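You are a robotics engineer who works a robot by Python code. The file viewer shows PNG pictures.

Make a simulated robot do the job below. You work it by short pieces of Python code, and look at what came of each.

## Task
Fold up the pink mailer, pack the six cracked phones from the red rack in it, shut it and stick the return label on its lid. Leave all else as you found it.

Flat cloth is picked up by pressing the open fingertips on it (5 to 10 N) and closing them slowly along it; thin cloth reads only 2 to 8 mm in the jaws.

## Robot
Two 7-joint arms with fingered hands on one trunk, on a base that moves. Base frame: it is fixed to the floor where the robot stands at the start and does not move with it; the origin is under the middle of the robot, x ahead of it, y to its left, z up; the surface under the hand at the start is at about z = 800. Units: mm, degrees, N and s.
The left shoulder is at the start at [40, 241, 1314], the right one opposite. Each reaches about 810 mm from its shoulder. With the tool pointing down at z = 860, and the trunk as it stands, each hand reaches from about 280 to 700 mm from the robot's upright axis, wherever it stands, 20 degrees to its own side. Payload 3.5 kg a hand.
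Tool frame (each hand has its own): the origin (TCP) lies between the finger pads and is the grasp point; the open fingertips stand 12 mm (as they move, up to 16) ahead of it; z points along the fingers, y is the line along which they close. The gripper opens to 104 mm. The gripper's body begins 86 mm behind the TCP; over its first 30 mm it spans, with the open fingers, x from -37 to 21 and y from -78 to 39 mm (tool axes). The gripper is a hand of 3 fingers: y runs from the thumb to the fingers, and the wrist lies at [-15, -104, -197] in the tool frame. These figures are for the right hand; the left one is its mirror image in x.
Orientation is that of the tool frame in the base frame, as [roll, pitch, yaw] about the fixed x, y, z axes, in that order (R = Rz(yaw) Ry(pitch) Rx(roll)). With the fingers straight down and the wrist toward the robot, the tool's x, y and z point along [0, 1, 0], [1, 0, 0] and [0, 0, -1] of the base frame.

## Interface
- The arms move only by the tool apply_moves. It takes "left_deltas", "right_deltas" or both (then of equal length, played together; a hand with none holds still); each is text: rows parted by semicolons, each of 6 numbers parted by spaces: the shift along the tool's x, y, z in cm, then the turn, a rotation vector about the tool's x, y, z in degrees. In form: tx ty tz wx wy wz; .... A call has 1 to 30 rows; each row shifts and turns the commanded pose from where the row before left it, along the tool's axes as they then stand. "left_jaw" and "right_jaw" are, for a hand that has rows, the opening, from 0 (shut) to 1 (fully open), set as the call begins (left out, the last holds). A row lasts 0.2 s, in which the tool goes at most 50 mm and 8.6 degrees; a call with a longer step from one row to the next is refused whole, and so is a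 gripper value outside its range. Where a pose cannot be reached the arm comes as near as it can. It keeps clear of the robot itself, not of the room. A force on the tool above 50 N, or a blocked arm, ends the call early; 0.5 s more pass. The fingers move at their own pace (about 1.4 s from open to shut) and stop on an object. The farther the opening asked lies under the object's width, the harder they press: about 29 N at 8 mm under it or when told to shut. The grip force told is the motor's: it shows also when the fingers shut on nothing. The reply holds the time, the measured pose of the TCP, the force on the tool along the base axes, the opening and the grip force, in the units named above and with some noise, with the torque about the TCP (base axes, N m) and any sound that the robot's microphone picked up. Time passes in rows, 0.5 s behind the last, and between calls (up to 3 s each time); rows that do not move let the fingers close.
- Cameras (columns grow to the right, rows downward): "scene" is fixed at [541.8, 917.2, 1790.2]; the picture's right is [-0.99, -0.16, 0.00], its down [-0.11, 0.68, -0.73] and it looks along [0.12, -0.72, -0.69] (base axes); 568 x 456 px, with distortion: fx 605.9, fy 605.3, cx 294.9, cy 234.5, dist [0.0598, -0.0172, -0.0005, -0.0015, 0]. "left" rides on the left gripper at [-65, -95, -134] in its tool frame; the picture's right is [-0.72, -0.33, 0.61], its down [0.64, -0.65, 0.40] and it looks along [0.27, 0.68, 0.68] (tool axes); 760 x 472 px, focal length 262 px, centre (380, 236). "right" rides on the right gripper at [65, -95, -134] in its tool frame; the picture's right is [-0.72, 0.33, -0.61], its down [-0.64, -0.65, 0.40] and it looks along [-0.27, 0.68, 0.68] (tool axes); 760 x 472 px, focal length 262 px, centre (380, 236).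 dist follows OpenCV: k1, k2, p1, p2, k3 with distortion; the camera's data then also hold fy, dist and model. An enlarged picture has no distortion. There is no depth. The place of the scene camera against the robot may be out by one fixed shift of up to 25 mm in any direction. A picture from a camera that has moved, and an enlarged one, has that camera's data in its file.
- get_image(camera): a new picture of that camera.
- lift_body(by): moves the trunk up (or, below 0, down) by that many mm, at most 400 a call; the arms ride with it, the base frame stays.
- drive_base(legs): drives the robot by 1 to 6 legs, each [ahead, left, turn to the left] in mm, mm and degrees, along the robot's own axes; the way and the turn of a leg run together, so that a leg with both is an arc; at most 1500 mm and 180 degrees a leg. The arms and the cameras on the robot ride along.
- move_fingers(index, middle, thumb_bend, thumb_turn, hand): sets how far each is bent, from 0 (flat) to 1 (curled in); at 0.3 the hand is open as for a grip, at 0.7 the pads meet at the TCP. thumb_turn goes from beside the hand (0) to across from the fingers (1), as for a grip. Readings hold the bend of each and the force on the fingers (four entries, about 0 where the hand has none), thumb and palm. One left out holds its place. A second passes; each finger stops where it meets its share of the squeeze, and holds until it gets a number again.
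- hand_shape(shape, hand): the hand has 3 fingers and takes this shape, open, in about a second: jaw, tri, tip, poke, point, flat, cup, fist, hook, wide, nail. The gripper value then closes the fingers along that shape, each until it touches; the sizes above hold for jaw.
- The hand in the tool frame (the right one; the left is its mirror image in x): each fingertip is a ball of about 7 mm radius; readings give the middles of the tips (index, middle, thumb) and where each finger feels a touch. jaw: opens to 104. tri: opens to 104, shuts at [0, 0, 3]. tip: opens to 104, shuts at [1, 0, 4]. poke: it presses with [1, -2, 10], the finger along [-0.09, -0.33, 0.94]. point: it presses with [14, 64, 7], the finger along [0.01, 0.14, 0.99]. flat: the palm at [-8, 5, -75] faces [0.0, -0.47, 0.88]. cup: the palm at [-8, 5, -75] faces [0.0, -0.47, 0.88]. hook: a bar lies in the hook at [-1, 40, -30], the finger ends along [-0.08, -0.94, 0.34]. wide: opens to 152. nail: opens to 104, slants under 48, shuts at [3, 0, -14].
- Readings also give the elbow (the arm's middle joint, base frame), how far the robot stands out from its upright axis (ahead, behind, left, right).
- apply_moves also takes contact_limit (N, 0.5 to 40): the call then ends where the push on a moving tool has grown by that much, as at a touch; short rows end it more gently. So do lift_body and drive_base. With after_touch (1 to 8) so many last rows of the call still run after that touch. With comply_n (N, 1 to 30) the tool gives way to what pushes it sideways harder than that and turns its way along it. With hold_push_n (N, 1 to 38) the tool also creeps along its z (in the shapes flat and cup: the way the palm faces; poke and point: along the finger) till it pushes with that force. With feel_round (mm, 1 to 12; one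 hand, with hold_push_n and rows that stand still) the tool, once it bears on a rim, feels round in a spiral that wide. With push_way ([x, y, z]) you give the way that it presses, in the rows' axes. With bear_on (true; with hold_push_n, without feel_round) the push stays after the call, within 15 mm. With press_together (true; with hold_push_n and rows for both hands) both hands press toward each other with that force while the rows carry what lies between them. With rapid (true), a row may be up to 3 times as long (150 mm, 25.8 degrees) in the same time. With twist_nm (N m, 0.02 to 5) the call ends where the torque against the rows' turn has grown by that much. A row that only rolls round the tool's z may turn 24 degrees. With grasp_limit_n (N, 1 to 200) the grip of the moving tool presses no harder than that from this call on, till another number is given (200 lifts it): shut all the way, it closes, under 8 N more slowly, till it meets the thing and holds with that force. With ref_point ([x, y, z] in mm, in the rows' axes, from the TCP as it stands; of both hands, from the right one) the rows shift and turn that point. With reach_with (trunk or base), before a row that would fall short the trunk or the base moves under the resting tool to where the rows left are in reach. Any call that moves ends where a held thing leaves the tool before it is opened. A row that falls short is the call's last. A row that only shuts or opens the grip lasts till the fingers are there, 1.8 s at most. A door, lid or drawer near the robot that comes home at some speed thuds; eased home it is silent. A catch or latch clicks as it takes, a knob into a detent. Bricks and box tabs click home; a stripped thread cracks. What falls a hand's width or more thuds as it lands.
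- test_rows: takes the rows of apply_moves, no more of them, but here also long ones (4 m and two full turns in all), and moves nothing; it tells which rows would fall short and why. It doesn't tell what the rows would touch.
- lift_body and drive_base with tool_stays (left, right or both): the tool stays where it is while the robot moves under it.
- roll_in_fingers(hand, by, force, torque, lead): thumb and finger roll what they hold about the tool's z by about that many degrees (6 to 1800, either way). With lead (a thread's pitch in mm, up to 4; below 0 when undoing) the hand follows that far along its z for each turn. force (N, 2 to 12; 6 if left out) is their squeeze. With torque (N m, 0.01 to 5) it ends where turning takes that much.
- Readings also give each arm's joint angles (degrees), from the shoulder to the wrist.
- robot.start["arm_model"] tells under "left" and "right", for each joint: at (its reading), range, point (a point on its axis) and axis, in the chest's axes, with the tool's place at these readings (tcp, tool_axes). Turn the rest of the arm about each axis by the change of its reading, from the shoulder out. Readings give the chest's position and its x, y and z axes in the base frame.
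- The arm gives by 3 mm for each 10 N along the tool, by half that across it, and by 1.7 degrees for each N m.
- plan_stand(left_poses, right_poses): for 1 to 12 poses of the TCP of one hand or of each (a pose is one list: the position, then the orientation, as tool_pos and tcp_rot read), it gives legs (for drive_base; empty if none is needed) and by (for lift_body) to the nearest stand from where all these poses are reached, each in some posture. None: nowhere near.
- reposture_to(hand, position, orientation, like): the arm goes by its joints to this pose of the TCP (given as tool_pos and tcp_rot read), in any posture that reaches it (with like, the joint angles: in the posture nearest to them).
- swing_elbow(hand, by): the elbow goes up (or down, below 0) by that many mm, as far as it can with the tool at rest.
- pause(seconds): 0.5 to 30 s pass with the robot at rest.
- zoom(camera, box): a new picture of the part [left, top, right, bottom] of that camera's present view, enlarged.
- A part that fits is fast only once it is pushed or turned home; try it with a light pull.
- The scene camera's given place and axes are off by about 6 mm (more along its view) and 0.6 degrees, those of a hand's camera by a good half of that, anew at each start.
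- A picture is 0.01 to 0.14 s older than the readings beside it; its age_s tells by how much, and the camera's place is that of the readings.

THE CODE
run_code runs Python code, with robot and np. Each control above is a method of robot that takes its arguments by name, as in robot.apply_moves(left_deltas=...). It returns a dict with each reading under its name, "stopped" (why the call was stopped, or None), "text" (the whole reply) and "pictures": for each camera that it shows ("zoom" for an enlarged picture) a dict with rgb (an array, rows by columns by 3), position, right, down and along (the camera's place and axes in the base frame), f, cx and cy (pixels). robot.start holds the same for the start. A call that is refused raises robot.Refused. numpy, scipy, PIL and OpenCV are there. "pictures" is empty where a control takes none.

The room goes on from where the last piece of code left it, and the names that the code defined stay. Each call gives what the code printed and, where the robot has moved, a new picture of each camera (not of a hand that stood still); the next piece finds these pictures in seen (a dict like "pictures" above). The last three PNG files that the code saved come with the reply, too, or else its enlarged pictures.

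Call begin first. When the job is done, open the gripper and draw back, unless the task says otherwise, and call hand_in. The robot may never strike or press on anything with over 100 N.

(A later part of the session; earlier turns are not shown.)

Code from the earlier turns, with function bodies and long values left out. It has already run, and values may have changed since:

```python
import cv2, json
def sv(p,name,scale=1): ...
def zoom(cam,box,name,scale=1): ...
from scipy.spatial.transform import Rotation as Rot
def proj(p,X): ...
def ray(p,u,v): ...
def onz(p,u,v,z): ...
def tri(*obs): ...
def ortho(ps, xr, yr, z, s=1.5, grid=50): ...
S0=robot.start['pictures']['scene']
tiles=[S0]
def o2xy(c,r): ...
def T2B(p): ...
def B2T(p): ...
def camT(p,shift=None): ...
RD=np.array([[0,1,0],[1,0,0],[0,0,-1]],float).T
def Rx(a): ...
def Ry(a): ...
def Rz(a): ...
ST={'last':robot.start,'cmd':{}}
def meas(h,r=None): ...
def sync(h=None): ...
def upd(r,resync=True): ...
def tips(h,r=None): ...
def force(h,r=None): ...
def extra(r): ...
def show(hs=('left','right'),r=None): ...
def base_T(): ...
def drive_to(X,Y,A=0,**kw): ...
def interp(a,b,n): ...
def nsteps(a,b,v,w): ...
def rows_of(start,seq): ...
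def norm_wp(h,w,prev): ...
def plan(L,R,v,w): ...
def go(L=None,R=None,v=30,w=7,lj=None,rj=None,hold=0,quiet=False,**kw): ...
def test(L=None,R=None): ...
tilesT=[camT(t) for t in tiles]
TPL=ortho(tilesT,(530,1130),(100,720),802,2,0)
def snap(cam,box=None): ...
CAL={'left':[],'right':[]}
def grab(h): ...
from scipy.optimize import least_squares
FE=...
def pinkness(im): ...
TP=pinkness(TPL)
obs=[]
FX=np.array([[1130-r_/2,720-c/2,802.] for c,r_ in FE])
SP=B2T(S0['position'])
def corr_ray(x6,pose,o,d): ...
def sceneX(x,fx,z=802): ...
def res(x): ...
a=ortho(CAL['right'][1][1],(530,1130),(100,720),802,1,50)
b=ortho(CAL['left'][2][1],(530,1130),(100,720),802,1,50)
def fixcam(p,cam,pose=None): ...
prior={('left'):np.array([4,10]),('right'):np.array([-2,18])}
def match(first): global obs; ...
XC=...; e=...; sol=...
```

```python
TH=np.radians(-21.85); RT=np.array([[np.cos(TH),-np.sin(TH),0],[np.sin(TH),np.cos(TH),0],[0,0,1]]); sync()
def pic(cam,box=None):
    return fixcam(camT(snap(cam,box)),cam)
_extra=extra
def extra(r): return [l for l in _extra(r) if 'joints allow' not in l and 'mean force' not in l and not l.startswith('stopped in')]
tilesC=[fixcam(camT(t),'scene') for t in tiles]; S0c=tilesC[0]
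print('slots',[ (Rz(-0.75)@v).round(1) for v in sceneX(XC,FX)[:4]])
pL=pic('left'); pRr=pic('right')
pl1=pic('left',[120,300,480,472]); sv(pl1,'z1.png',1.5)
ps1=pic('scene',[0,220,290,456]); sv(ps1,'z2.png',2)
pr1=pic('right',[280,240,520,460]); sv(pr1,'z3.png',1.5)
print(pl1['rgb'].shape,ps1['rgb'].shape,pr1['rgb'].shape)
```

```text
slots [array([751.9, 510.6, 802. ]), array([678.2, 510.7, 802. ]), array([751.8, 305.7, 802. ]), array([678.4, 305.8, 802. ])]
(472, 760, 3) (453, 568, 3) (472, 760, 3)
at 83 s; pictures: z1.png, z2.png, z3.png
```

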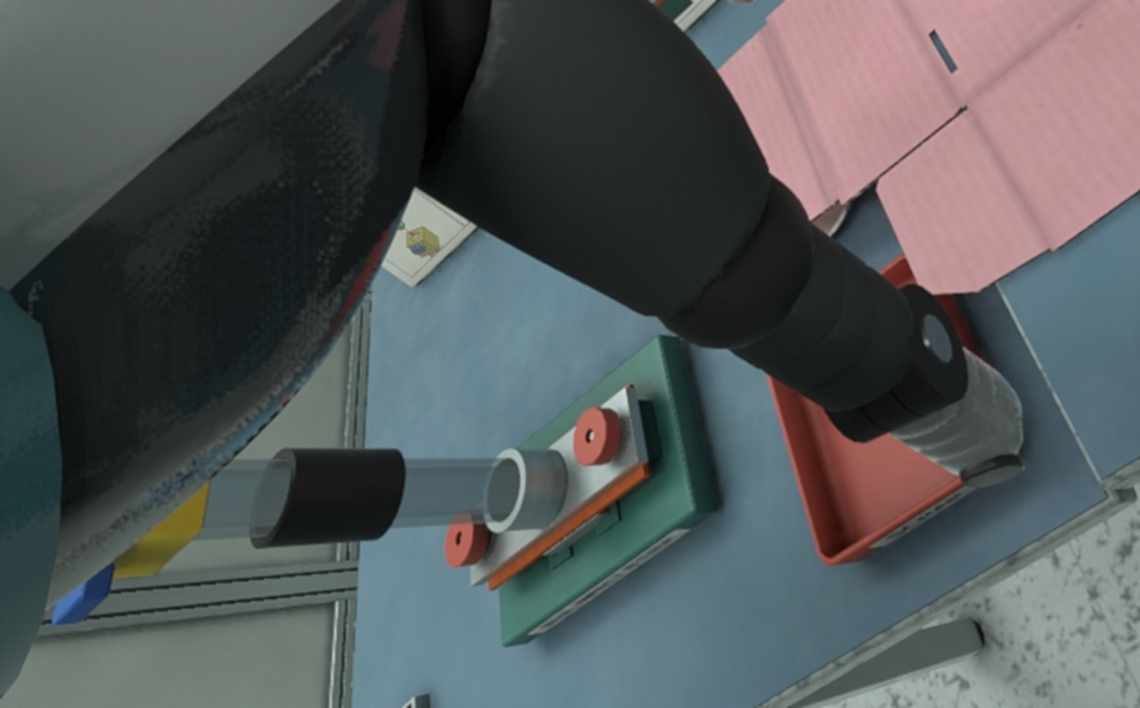

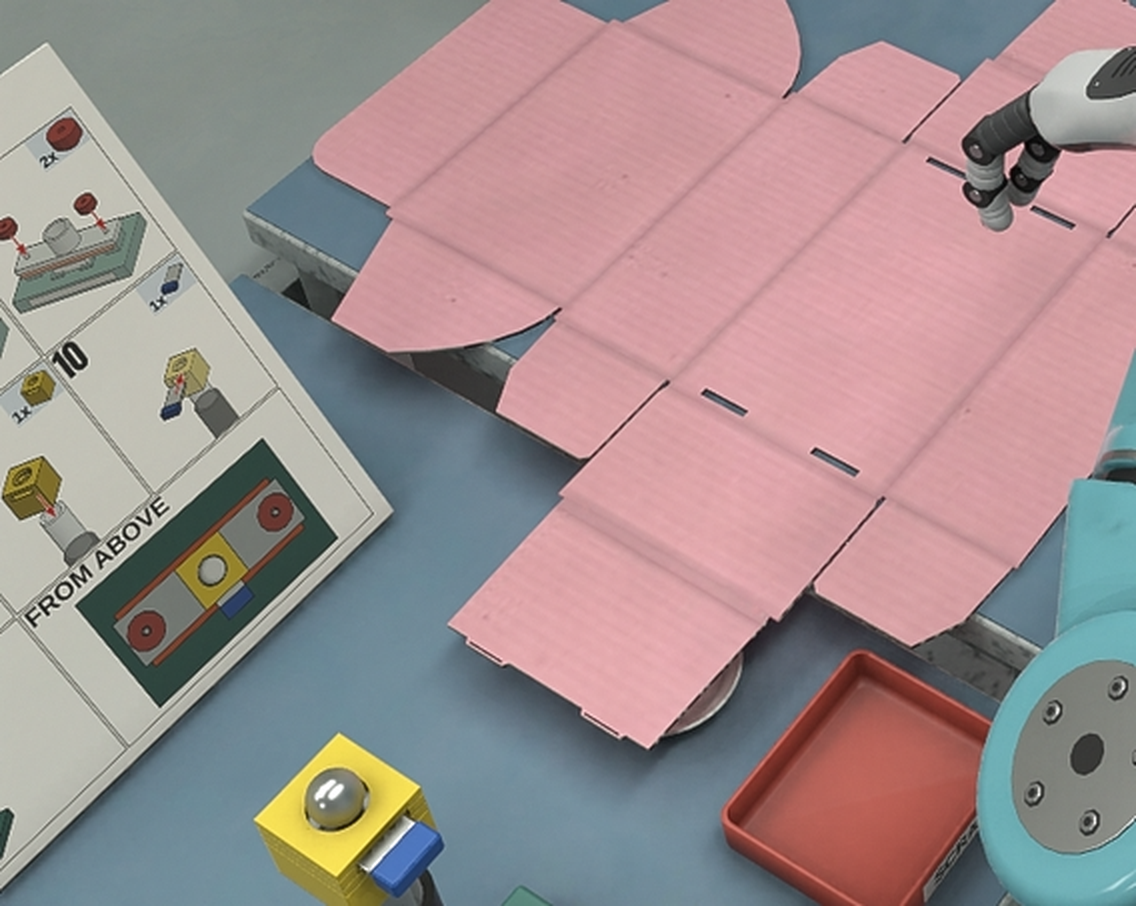

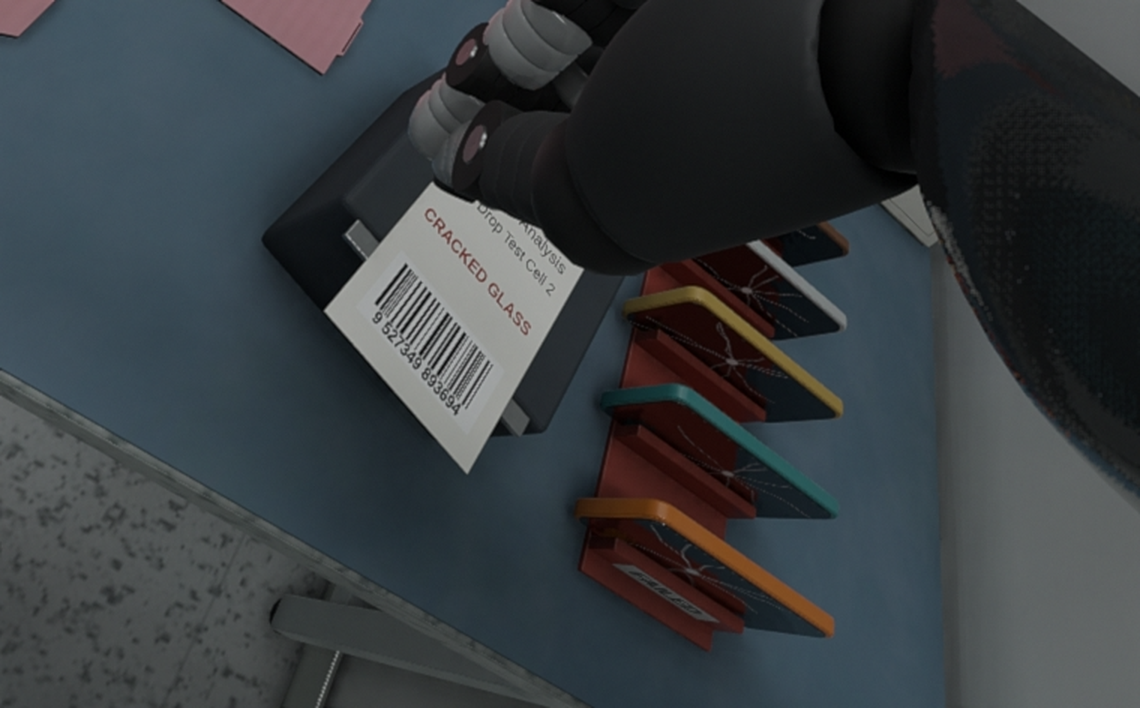

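```python
def T(*a):
    # (pic,scale,u,v)
    return tri(*[(p,u/s,v/s) for p,s,u,v in a])
print('blue knob',T((pl1,1.5,85,595),(ps1,2,408,858)))
print('tester base corner',T((pl1,1.5,662,338),(ps1,2,522,887)))
print('tray far-left rim',T((pl1,1.5,905,258),(ps1,2,858,652)))
print('left flap corner',T((pl1,1.5,718,75),(ps1,2,560,493)))
print('ear corner',T((pl1,1.5,878,188),(ps1,2,812,590)))
z3=tilesC[0]
pz=fixcam(camT(robot.zoom(camera='scene',box=[300,115,440,250])['pictures']['zoom']),'scene')
sv(pz,'z2.png',2)
sv(ortho(S0c,(400,1150),(-450,900),800,0.85,100),'z1.png')
print('card corner', onz(ps1,392/2,515/2,750))
```

```text
blue knob (array([ 584.73,  848.78, 1018.69]), [0.3, 0.3])
tester base corner (array([663.85, 764.96, 780.15]), [0.6, 0.6])
tray far-left rim (array([606.71, 588.05, 787.07]), [0.3, 0.3])
left flap corner (array([749.36, 624.35, 841.79]), [8.9, 8.9])
ear corner (array([639.78, 578.88, 801.35]), [0.6, 0.6])
card corner [884.64 635.17 750.  ]
at 83 s; pictures: z2.png, z1.png
```

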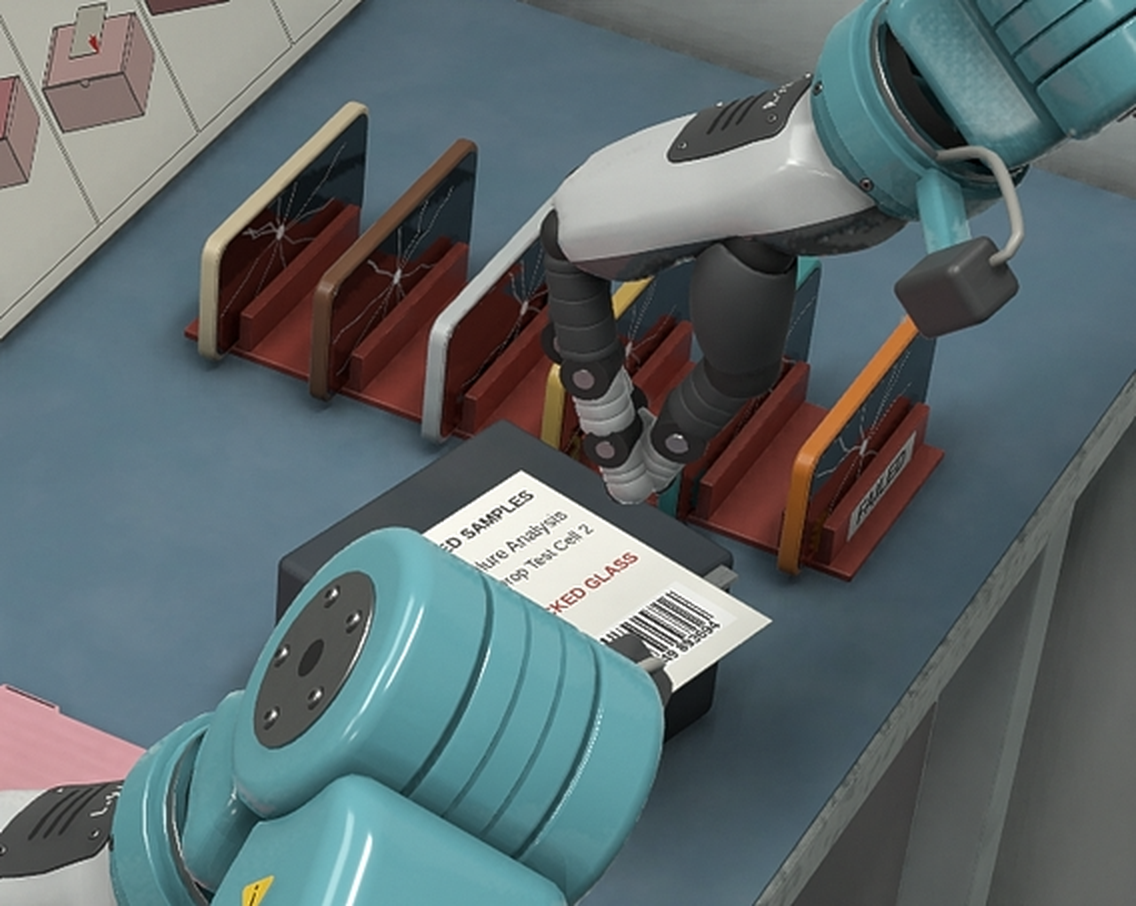

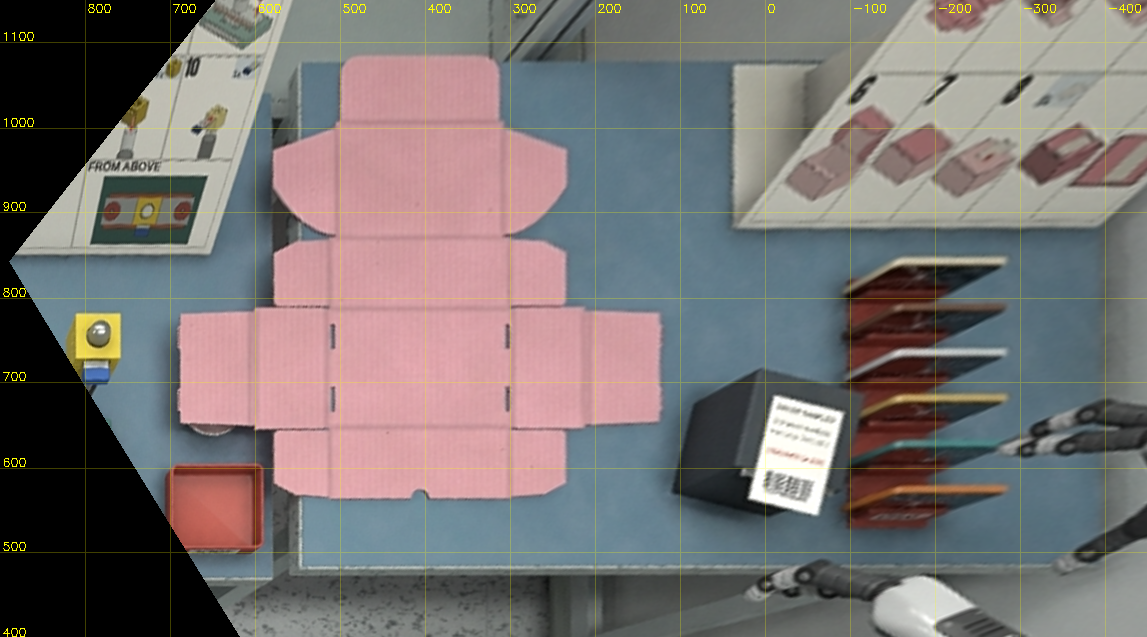

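```python
def shape(h,s):
    r=upd(robot.hand_shape(shape=s,hand=h),False); return r
def fingers(h,**k):
    r=upd(robot.move_fingers(hand=h,**k),False); return r
def jaw(h,j,n=4,**kw):
    a={('L' if h=='left' else 'R'):(None,None),('lj' if h=='left' else 'rj'):j}
    return go(hold=n,quiet=True,**a,**kw)
def look(cam,X,half,name,scale=1):
    p=pic(cam); X=np.asarray(X,float); uv=proj(p,X); d=np.linalg.norm(X-p['position']); H,W=p['rgb'].shape[:2]
    hh=half/d*p['f']/max(0.3,((X-p['position'])@p['along']/d))**1.5; hw=hh*W/H
    hw=min(hw,W/2);hh=min(hh,H/2)
    cu=np.clip(uv[0],hw,W-hw); cv=np.clip(uv[1],hh,H-hh)
    q=pic(cam,[cu-hw,cv-hh,cu+hw,cv+hh]); 
    if name: sv(q,name,scale)
    return q
go(R=([560,300,960],RD),quiet=True)
shape('right','nail')
for j in (1.0,0.6,0.46,0.3,0.15,0.0):
    r=jaw('right',j,6); print(j,r['right_gripper_width'],r['right_bend'],r['right_fingertips'])
jaw('right',0.4,6)
go(L=([560,470,900],Rz(-60)@RD),quiet=True)
look('left',[560,300,990],60,'z1.png')
look('right',[560,300,960],50,'z2.png')
```

```text
1.0 103.0 [0.3, 0.93, 0.3, 0.97] [[0.9, 57.8, 2.8], [-9.8, -4.2, -46.7], [0.1, -60.2, 1.9]]
0.6 62.8 [0.49, 0.93, 0.39, 1.0] [[-0.1, 37.6, -2.7], [-9.8, -4.2, -46.7], [0.6, -39.0, -4.2]]
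0.46 47.7 [0.61, 0.93, 0.38, 1.0] [[0.8, 31.6, -13.7], [-9.8, -4.2, -46.7], [0.8, -32.0, -14.7]]
0.3 31.1 [0.7, 0.93, 0.5, 1.0] [[1.4, 22.1, -13.8], [-9.8, -4.2, -46.7], [2.2, -23.5, -15.3]]
0.15 15.4 [0.73, 0.93, 0.5, 1.0] [[2.5, 15.7, -12.9], [-9.8, -4.2, -46.7], [1.9, -15.7, -14.5]]
0.0 0.3 [0.77, 1.0, 0.51, 1.0] [[4.0, 3.3, -12.9], [-8.9, -3.7, -58.2], [1.9, -7.3, -14.6]]
at 104 s; pictures: scene, right, left, z1.png, z2.png
```

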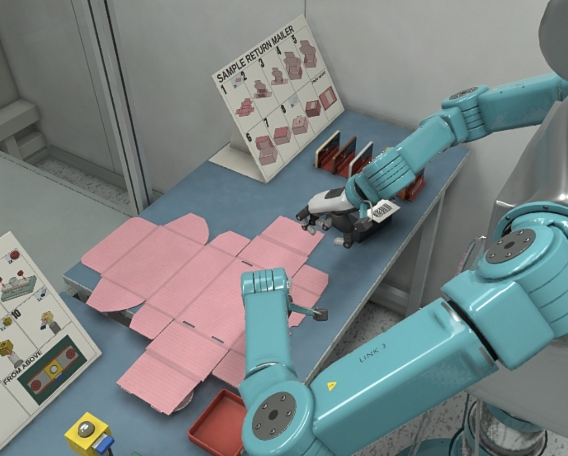

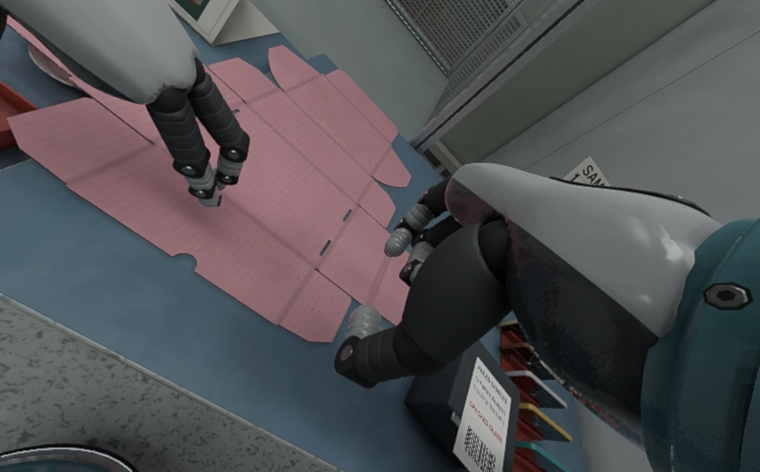

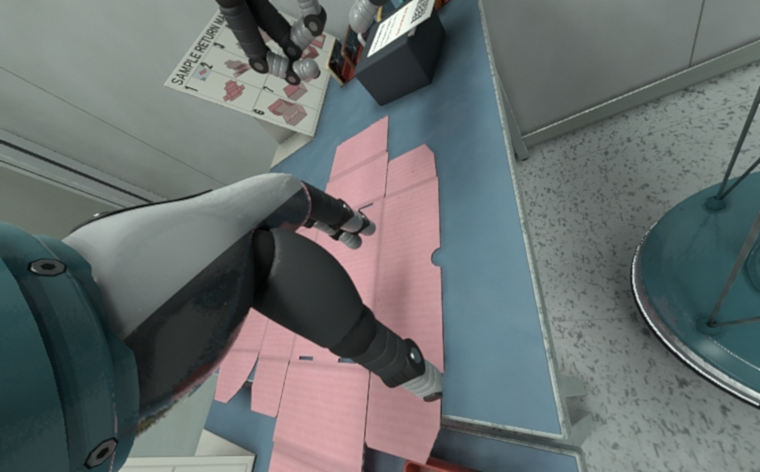

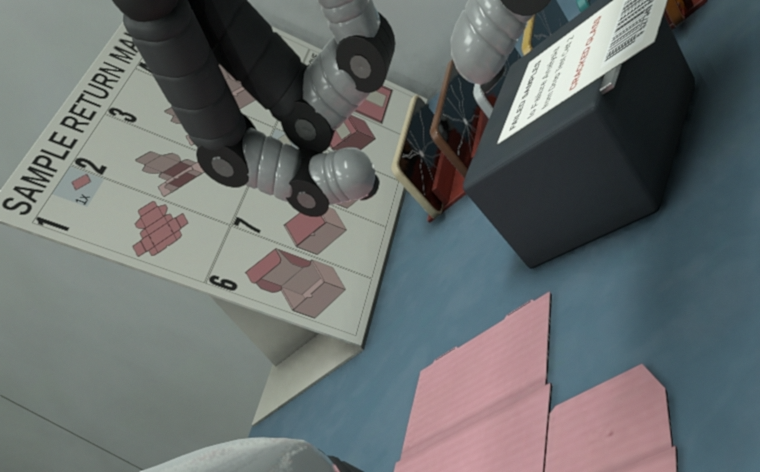

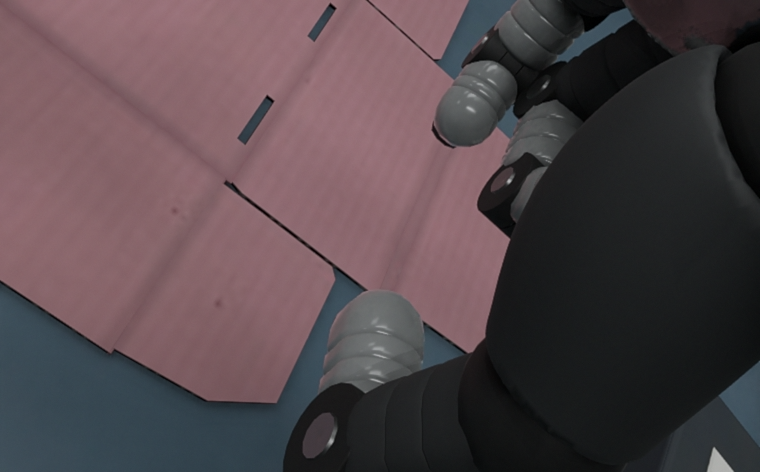

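```python
go(R=([480,170,1000],RD),L=([600,450,930],Rz(-20)@RD),quiet=True)
go(L=([715,415,850],RD),quiet=True)
go(L=[715,415,820],v=15,quiet=True)
r=go(L=[715,415,800],v=1.5,contact_limit=3); print(tips('left'))
z=meas('left')[0][2]
go(L=[715,415,z-2],v=1,hold=3); print(tips('left'))
```

```text
L p [712.9 413.5 813.4] z [ 0. -0. -1.] y [ 1.   -0.01  0.  ] F [ 0.4 -0.   1.5] w 103.8 gf 0.1 ff [0.1, 1.2, 0.0, 0.1, 0.0, 0.0]
  stop: stopped in row 6 (left hand): the force on the tool changed by as much as was asked; the commanded pose now lies on the row's line, as far along as the tool got ['left_touch: [-, [9.1, 62.0, 11.3], -]']
[[770.37 407.68 811.11]
 [771.98 423.97 808.38]
 [654.21 414.29 811.6 ]]
L p [715.  415.2 814.2] z [ 0.01  0.   -1.  ] y [ 1.   -0.    0.01] F [-2.8 -1.1  4.3] w 103.4 gf 0.0 ff [0.0, 4.3, 0.0, 0.0, 0.0, 0.0]
  stop: None ['left_touch: [-, [9.7, 62.2, 12.2], -]']
[[772.52 409.6  812.19]
 [774.08 425.9  809.53]
 [656.34 415.8  812.09]]
at 112 s; pictures: scene, right, left
```

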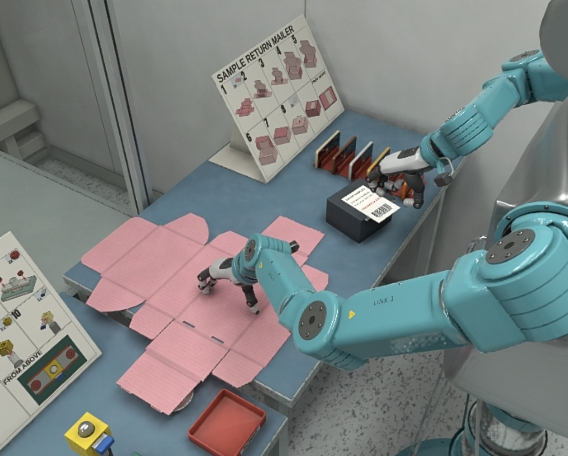

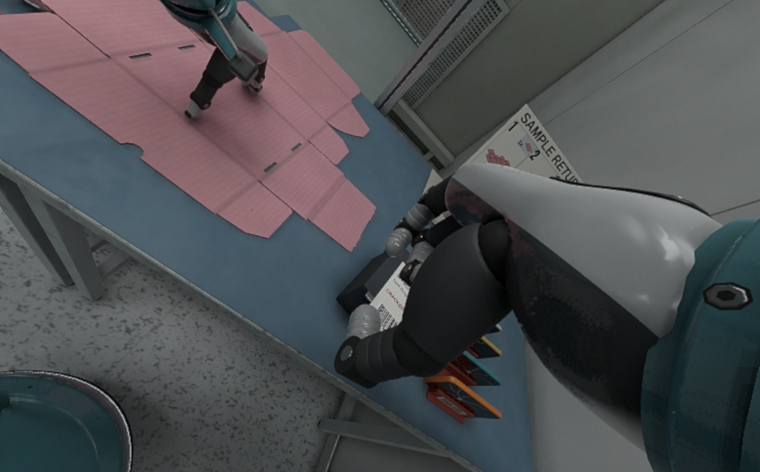

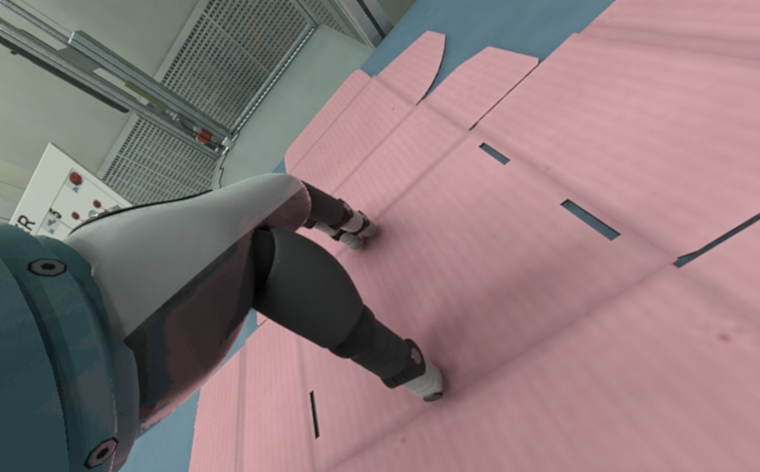

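```python
p,R=ST['cmd']['left']
go(L=(p+[0,0,-1.5],Ry(-1.8)@R),v=1,w=0.6,hold=3); print(tips('left'))
p,R=ST['cmd']['left']
go(L=p+[-50,8,0],v=6,hold=2); print(tips('left'))
```

```text
L p [714.9 416.6 812.2] z [ 0.03 -0.   -1.  ] y [1.   0.   0.03] F [-0.4  0.4  4.8] w 103.8 gf 0.0 ff [0.0, 2.0, 0.0, 0.0, 2.1, 0.1]
  stop: None ['left_touch: [-, [10.1, 61.5, 10.9], [-0.3, -60.5, 7.4]]']
[[772.46 411.15 811.43]
 [774.02 427.44 808.71]
 [654.75 416.14 809.82]]
L p [664.8 422.3 812.9] z [ 0.03 -0.   -1.  ] y [1.   0.   0.03] F [0.2 0.8 4.9] w 93.4 gf 0.1 ff [0.0, 1.1, 0.0, 0.1, 3.1, 0.0]
  stop: None ['left_touch: [-, [10.1, 62.0, 12.5], [-4.3, -62.0, 7.8]]']
[[722.35 416.81 812.03]
 [723.91 433.1  809.31]
 [608.46 421.5  810.13]]
at 116 s; pictures: scene, left
```

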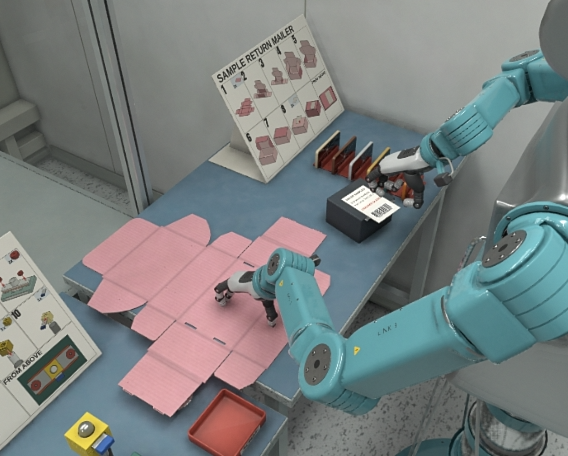

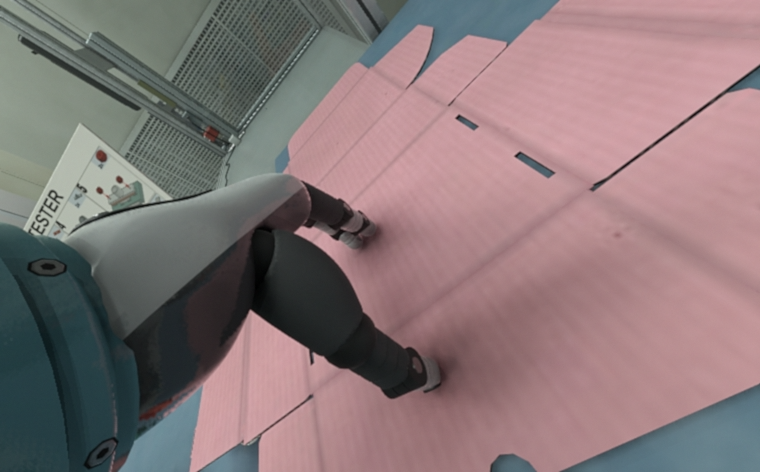

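```python
go(L=([620,480,900],Rz(-15)@RD),v=20,quiet=True)
shape('left','flat'); shape('right','flat'); r=upd(robot.pause(seconds=1.5))
print(r['left_bend'],r['left_fingertips'],r['right_bend'],r['right_fingertips'])
go(R=([560,260,900],Rz(20)@RD))
ps=pic('scene',[60,190,340,430])
sv(ortho(ps,(500,1130),(100,720),802,1.5,50),'z1.png')
look('left',[620,300,930],90,'z2.png')
```

```text
[0.01, 0.0, 0.7, 0.0] [[-10.7, 92.7, -21.6], [11.1, 105.9, -20.3], [-41.5, 56.9, -46.8]] [0.01, 0.0, 0.32, 0.0] [[10.9, 95.6, -23.6], [-10.9, 105.6, -19.6], [41.3, 56.1, -46.7]]
R p [561.5 261.7 901.3] z [ 0. -0. -1.] y [0.94 0.34 0.  ] F [ 0.4 -0.2 -0.3] w 96.0 gf 0.0 ff [0.0, 0.1, 0.1, 0.0, 0.0, 0.0]
at 124 s; pictures: scene, right, left, z1.png, z2.png
```

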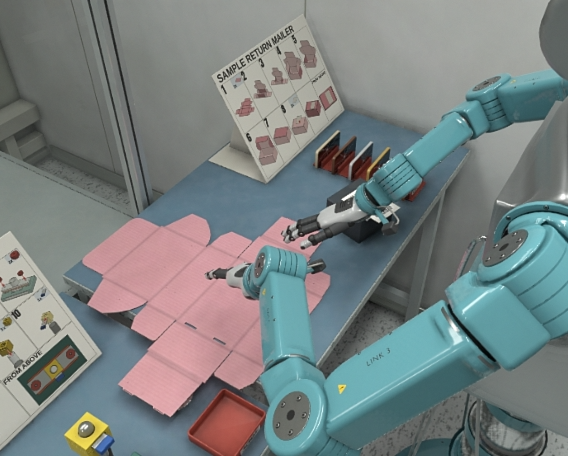

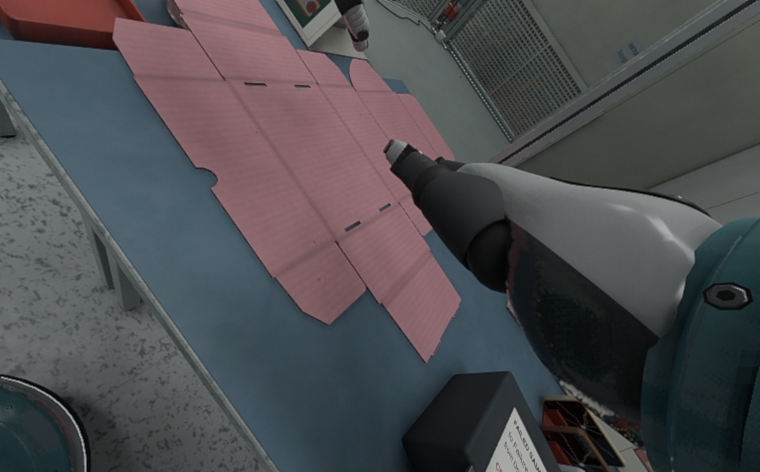

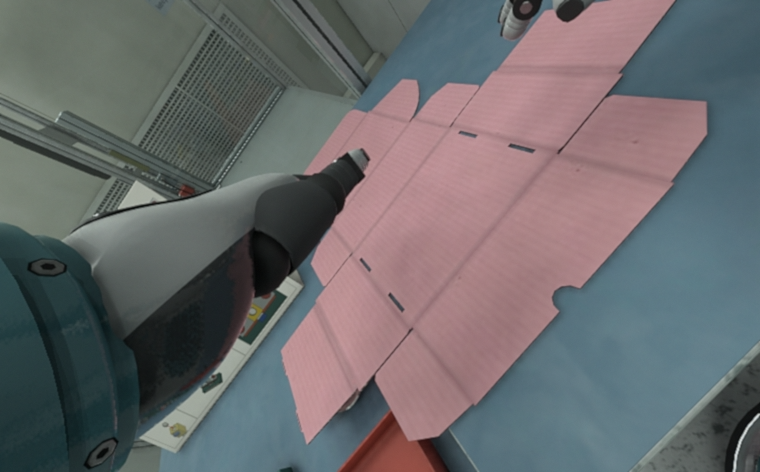

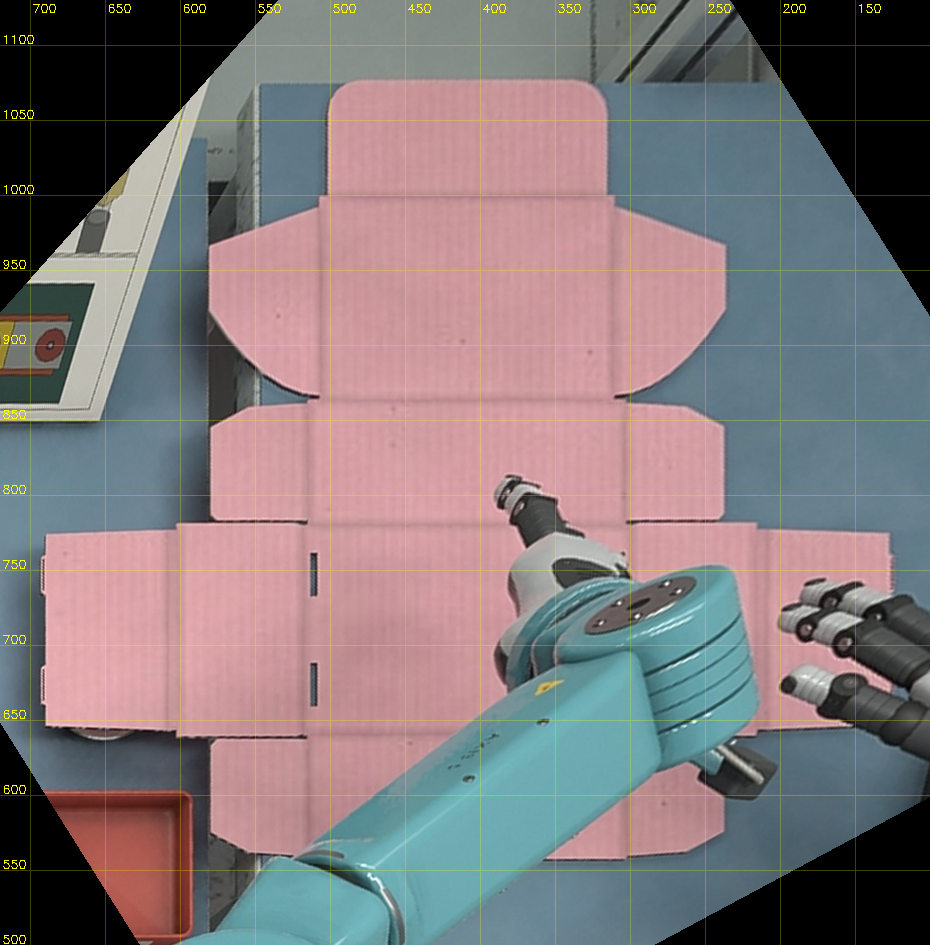

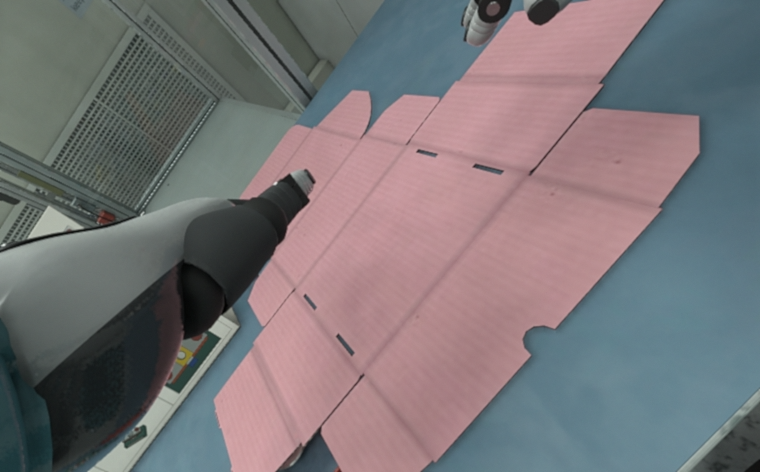

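```python
def at(pt_tool,X,R): return (np.array(X,float)-R@np.array(pt_tool,float),R)
def rel(h,d,R=None):
    p,R0_=ST['cmd'][h]; return (p+np.array(d,float), R0_ if R is None else R@R0_)
def key(h): return 'L' if h=='left' else 'R'
def touch(h,d,f=2.0,v=1.5,quiet=True):
    m0=meas(h)[0]; c0=ST['cmd'][h]; d=np.array(d,float)
    r=go(**{key(h):rel(h,d)},v=v,contact_limit=f,quiet=True)
    if r['stopped']:
        u=d/np.linalg.norm(d); s=(meas(h)[0]-m0)@u; ST['cmd'][h]=(c0[0]+u*s,c0[1])
    return r
ML=[11,106,-20]; MR=[-11,106,-20]
RL=Rz(-20)@RD; RR=Rz(20)@RD
go(L=at(ML,[740,480,825],RL),R=at(MR,[740,335,825],RR),v=20)
touch('left',[0,0,-25]); touch('right',[0,0,-25]); print(tips('left'),tips('right'))
go(L=rel('left',[0,0,-2.5]),R=rel('right',[0,0,-2.5]),v=1,hold=3)
print(ST['last']['left_fingertips'],ST['last']['right_fingertips'])
go(L=rel('left',[-40,4,0]),R=rel('right',[-40,4,0]),v=5,hold=2)
```

```text
L p [637.4 505.2 806.5] z [ 0.    0.01 -1.  ] y [ 0.94 -0.34 -0.  ] F [-0.3 -1.   0.8] w 0.1 gf 0.2 ff [0.0, 0.0, 0.0, 0.1, 0.1, 0.1]
R p [635.9 311.2 806.1] z [ 0. -0. -1.] y [0.94 0.34 0.  ] F [ 0.6  0.1 -0.2] w 96.0 gf 0.0 ff [0.0, 0.0, 0.0, 0.0, 0.0, 0.2]
L p [637.8 504.6 788.4] z [ 0.01  0.01 -1.  ] y [ 0.94 -0.35  0.01] F [ 0.2  0.5 -0.1] w 96.1 gf 0.0 ff [0.0, 1.1, 0.1, 0.0, 0.0, 0.0]
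  stop: stopped in row 14 (left hand): the force on the tool changed by as much as was asked; the commanded pose now lies on the row's line, as far along as the tool got ['left_touch: [-, [10.7, 106.1, -13.3], -]']
R p [636.7 311.1 787.8] z [ 0.01  0.   -1.  ] y [0.94 0.34 0.01] F [-1.8  0.   1. ] w 96.0 gf 0.1 ff [0.0, 1.0, 0.0, 0.1, 0.1, 0.0]
  stop: stopped in row 16 (right hand): the force on the tool changed by as much as was asked; the commanded pose now lies on the row's line, as far along as the tool got ['left_touch: [-, [10.9, 106.3, -13.2], -]', 'right_touch: [-, [-10.7, 107.5, -13.8], -]']
[[723.18 462.98 813.43]
 [740.62 479.91 808.29]
 [675.31 447.61 836.1 ]] [[722.73 353.68 812.53]
 [740.93 337.14 809.44]
 [674.99 368.92 835.04]]
L p [637.7 504.7 788.6] z [ 0.02  0.   -1.  ] y [ 0.94 -0.35  0.02] F [0.5 0.  4.1] w 96.1 gf 0.1 ff [0.1, 3.6, 0.0, 0.0, 0.0, 0.1]
R p [638.6 310.4 785.9] z [ 0.01 -0.   -1.  ] y [0.94 0.34 0.  ] F [-0.6 -0.4  1.2] w 96.0 gf 0.2 ff [0.0, 1.1, 0.0, 0.0, 0.0, 0.1]
  stop: None ['left_touch: [-, [10.7, 104.7, -12.6], -]', 'right_touch: [-, [-9.7, 106.7, -17.8], -]']
[[-10.6, 96.2, -23.5], [10.5, 104.8, -17.7], [-41.5, 56.9, -46.8]] [[10.9, 95.6, -23.6], [-10.4, 106.8, -23.1], [41.3, 56.1, -46.7]]
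L p [598.  511.6 785.7] z [ 0.02  0.   -1.  ] y [ 0.94 -0.35  0.02] F [0.1 0.2 2.1] w 96.1 gf 0.0 ff [0.1, 2.6, 0.0, 0.1, 0.1, 0.1]
R p [598.1 314.8 785.7] z [ 0.02  0.   -1.  ] y [0.94 0.34 0.02] F [1.7 0.5 3.7] w 96.0 gf 0.1 ff [0.0, 3.5, 0.0, 0.0, 0.0, 0.1]
  stop: None ['left_touch: [-, [10.4, 107.0, -14.6], -]', 'right_touch: [-, [-10.0, 105.7, -15.0], -]']
at 138 s; pictures: scene, right, left
```

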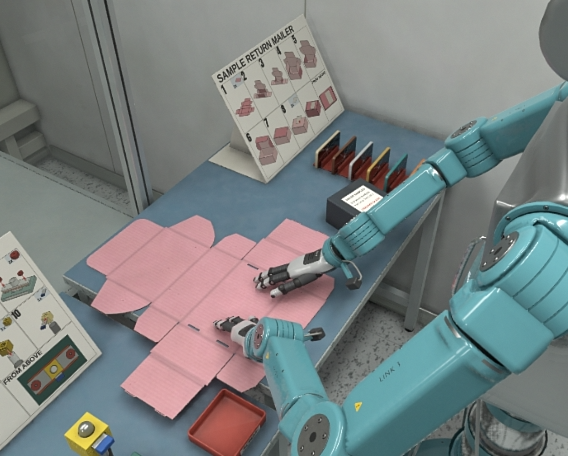

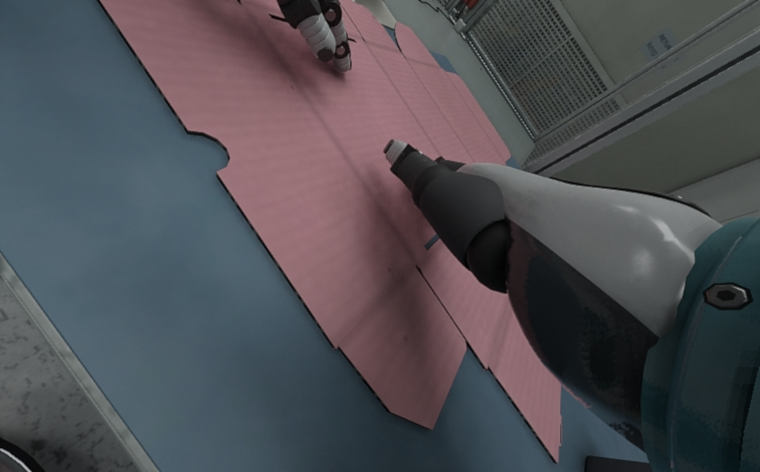

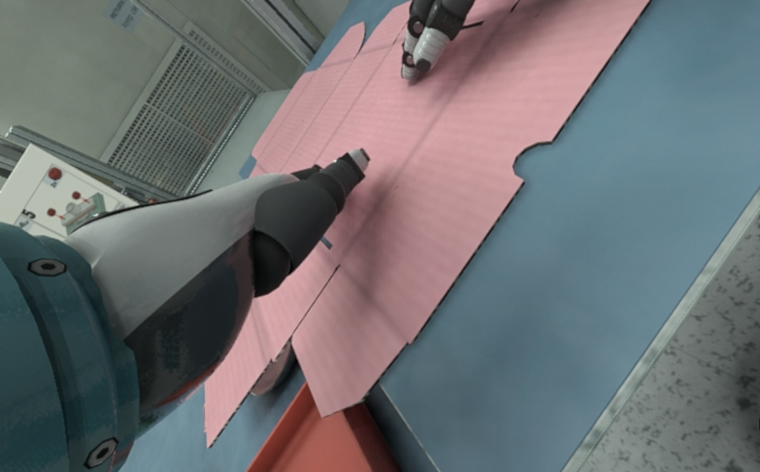

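```python
def blank_pose(guess,cam='scene',box=[60,190,340,430],feats=None,rng=25,show_=False):
    # match template corners (blank coords) in an ortho view; returns X,Y,angle of the base centre
    p=pic(cam,box); O=ortho(p,(380,1130),(60,760),802,2,0); P=pinkness(O)
    src=[];dst=[]
    for fi in (feats or [0,1,2,3,5,8,9,10,11,12,15,16,13,14]):
        c,r_=FE[fi]; b=np.array([(1130-r_/2)-708.6,(720-c/2)-406.7]); W=22 if fi>3 else 36; M=int(rng*2)
        g=np.array(guess[:2])+Rz(guess[2])[:2,:2]@b
        rg,cg=int(round((1130-g[0])*2)),int(round((760-g[1])*2)); r0,c0=rg-W-M,cg-W-M
        if r0<0 or c0<0: continue
        s=P[r0:rg+W+M+1,c0:cg+W+M+1]; t=TP[r_-W:r_+W+1,c-W:c+W+1]
        if min(s.shape)<2*(W+M)+1: continue
        m=cv2.matchTemplate(s,t,cv2.TM_CCOEFF_NORMED); _,mx,_,loc=cv2.minMaxLoc(m)
        if mx>0.75: src.append(b); dst.append([1130-(r0+loc[1]+W)/2,760-(c0+loc[0]+W)/2])
    A,inl=cv2.estimateAffinePartial2D(np.array(src,np.float32),np.array(dst,np.float32),ransacReprojThreshold=2.5)
    out=np.array([A[0,2],A[1,2],np.degrees(np.arctan2(A[1,0],A[0,0]))]); print('blank',out,int(inl.sum()),len(src),np.hypot(A[0,0],A[1,0]).round(3))
    if show_: sv(ortho(p,(400,1100),(80,740),802,1.3,50),'z1.png')
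    return out
BP=blank_pose([695,410,0])
go(L=rel('left',[0,0,-5]),R=rel('right',[0,0,-5]),v=1,hold=3)
go(L=rel('left',[-30,3,0]),R=rel('right',[-30,3,0]),v=3)
BP=blank_pose(BP+[-15,0,0],show_=True)
```

```text
blank [702.42 409.62   0.59] 4 13 1.004
L p [598.5 510.3 784.7] z [ 0.03  0.   -1.  ] y [ 0.94 -0.35  0.03] F [-0.   0.3  5.1] w 96.1 gf 0.1 ff [0.0, 5.3, 0.1, 0.0, 0.0, 0.0]
R p [597.4 314.3 784.3] z [ 0.03  0.01 -1.  ] y [0.94 0.34 0.03] F [-0.2 -0.4  7.7] w 96.0 gf 0.0 ff [0.0, 8.0, 0.0, 0.0, 0.0, 0.0]
  stop: None ['left_touch: [-, [10.7, 106.9, -15.0], -]', 'right_touch: [-, [-11.8, 106.1, -14.5], -]']
L p [569.6 513.3 783.8] z [ 0.04 -0.   -1.  ] y [ 0.94 -0.35  0.03] F [1.1 0.  6.1] w 96.1 gf 0.1 ff [0.0, 6.5, 0.0, 0.0, 0.0, 0.0]
R p [571.5 317.1 783.8] z [ 0.03  0.01 -1.  ] y [0.94 0.34 0.03] F [ 2.7 -0.5  8.5] w 96.0 gf 0.1 ff [0.1, 8.1, 0.1, 0.0, 0.0, 0.0]
  stop: None ['left_touch: [-, [9.2, 105.7, -14.2], -]', 'right_touch: [-, [-9.7, 106.4, -14.8], -]']
blank [692.66 409.87  -0.81] 6 13 1.004
at 143 s; pictures: scene, right, left, z1.png
```

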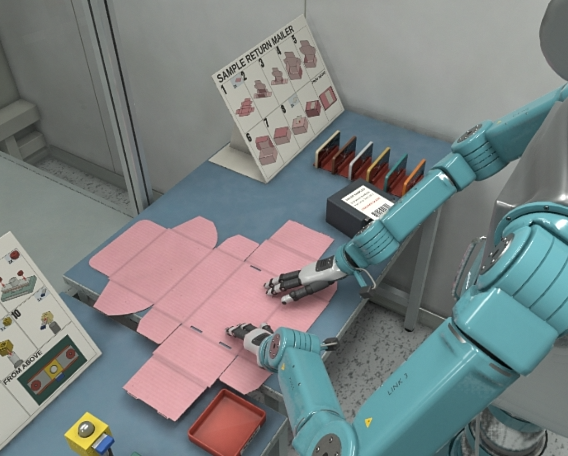

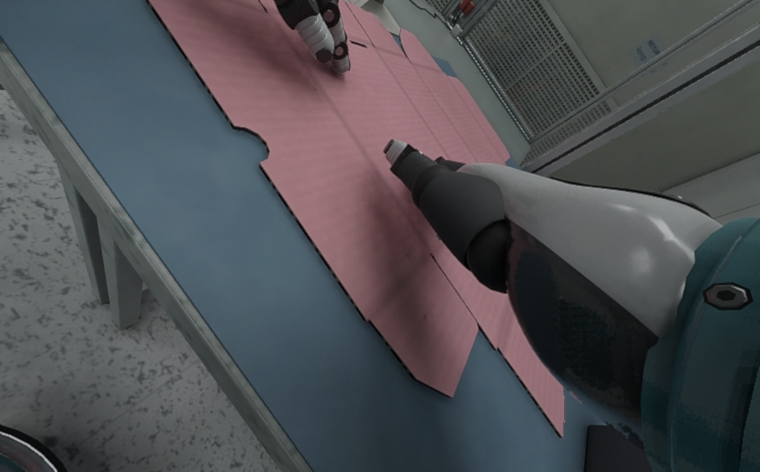

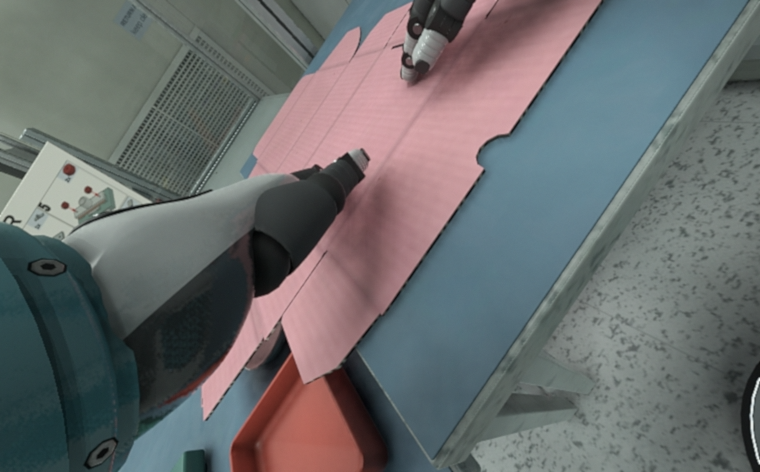

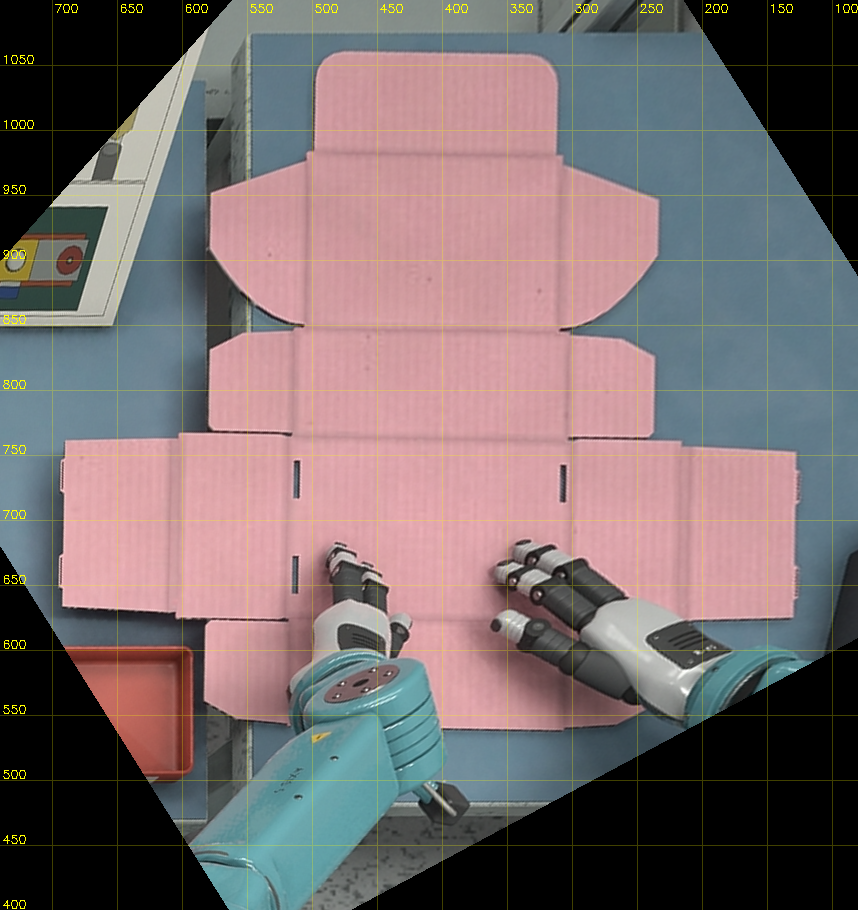

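```python
go(L=rel('left',[0,0,80]),R=rel('right',[0,0,80]),v=20,quiet=True)
go(L=([600,520,1000],Rz(-60)@RD),R=([540,330,880],RD),quiet=True)
shape('right','nail'); jaw('right',0.44,8); print(ST['last']['right_fingertips'])
fingers('right',index=0.0); r=upd(robot.pause(seconds=1.5),False); print(r['right_bend'],r['right_fingertips'])
shape('left','jaw'); jaw('left',0.1,6)
go(L=([600,520,860],Rz(-90)@Ry(-35)@RD),quiet=True); show(); print(B2T(ST['last']['left_elbow']))
look('left',tips('right')[2]+[15,0,15],70,'z1.png')
look('left',tips('right')[2],22,'z2.png')
```

```text
[[0.8, 29.2, -13.6], [-8.6, -3.8, -46.9], [0.3, -30.2, -13.8]]
[0.0, 0.93, 0.4, 1.0] [[11.4, 96.1, -23.9], [-8.6, -3.8, -46.9], [0.3, -30.2, -13.8]]
L p [600.4 518.6 860.5] z [ 0.   -0.57 -0.82] y [-0.01 -0.82  0.57] F [ 0.1 -0.2  0.7] w 10.1 gf 0.0 ff [0.0, 0.0, 0.1, 0.0, 0.1, 0.0]
R p [538.9 330.4 881.2] z [ 0. -0. -1.] y [ 1. -0.  0.] F [ 0.5 -0.2  0. ] w 113.5 gf 0.1 ff [0.1, 0.1, 0.0, 0.1, 0.1, 0.0]
[ 398.93  655.68 1128.  ]
at 159 s; pictures: scene, right, left, z1.png, z2.png
```

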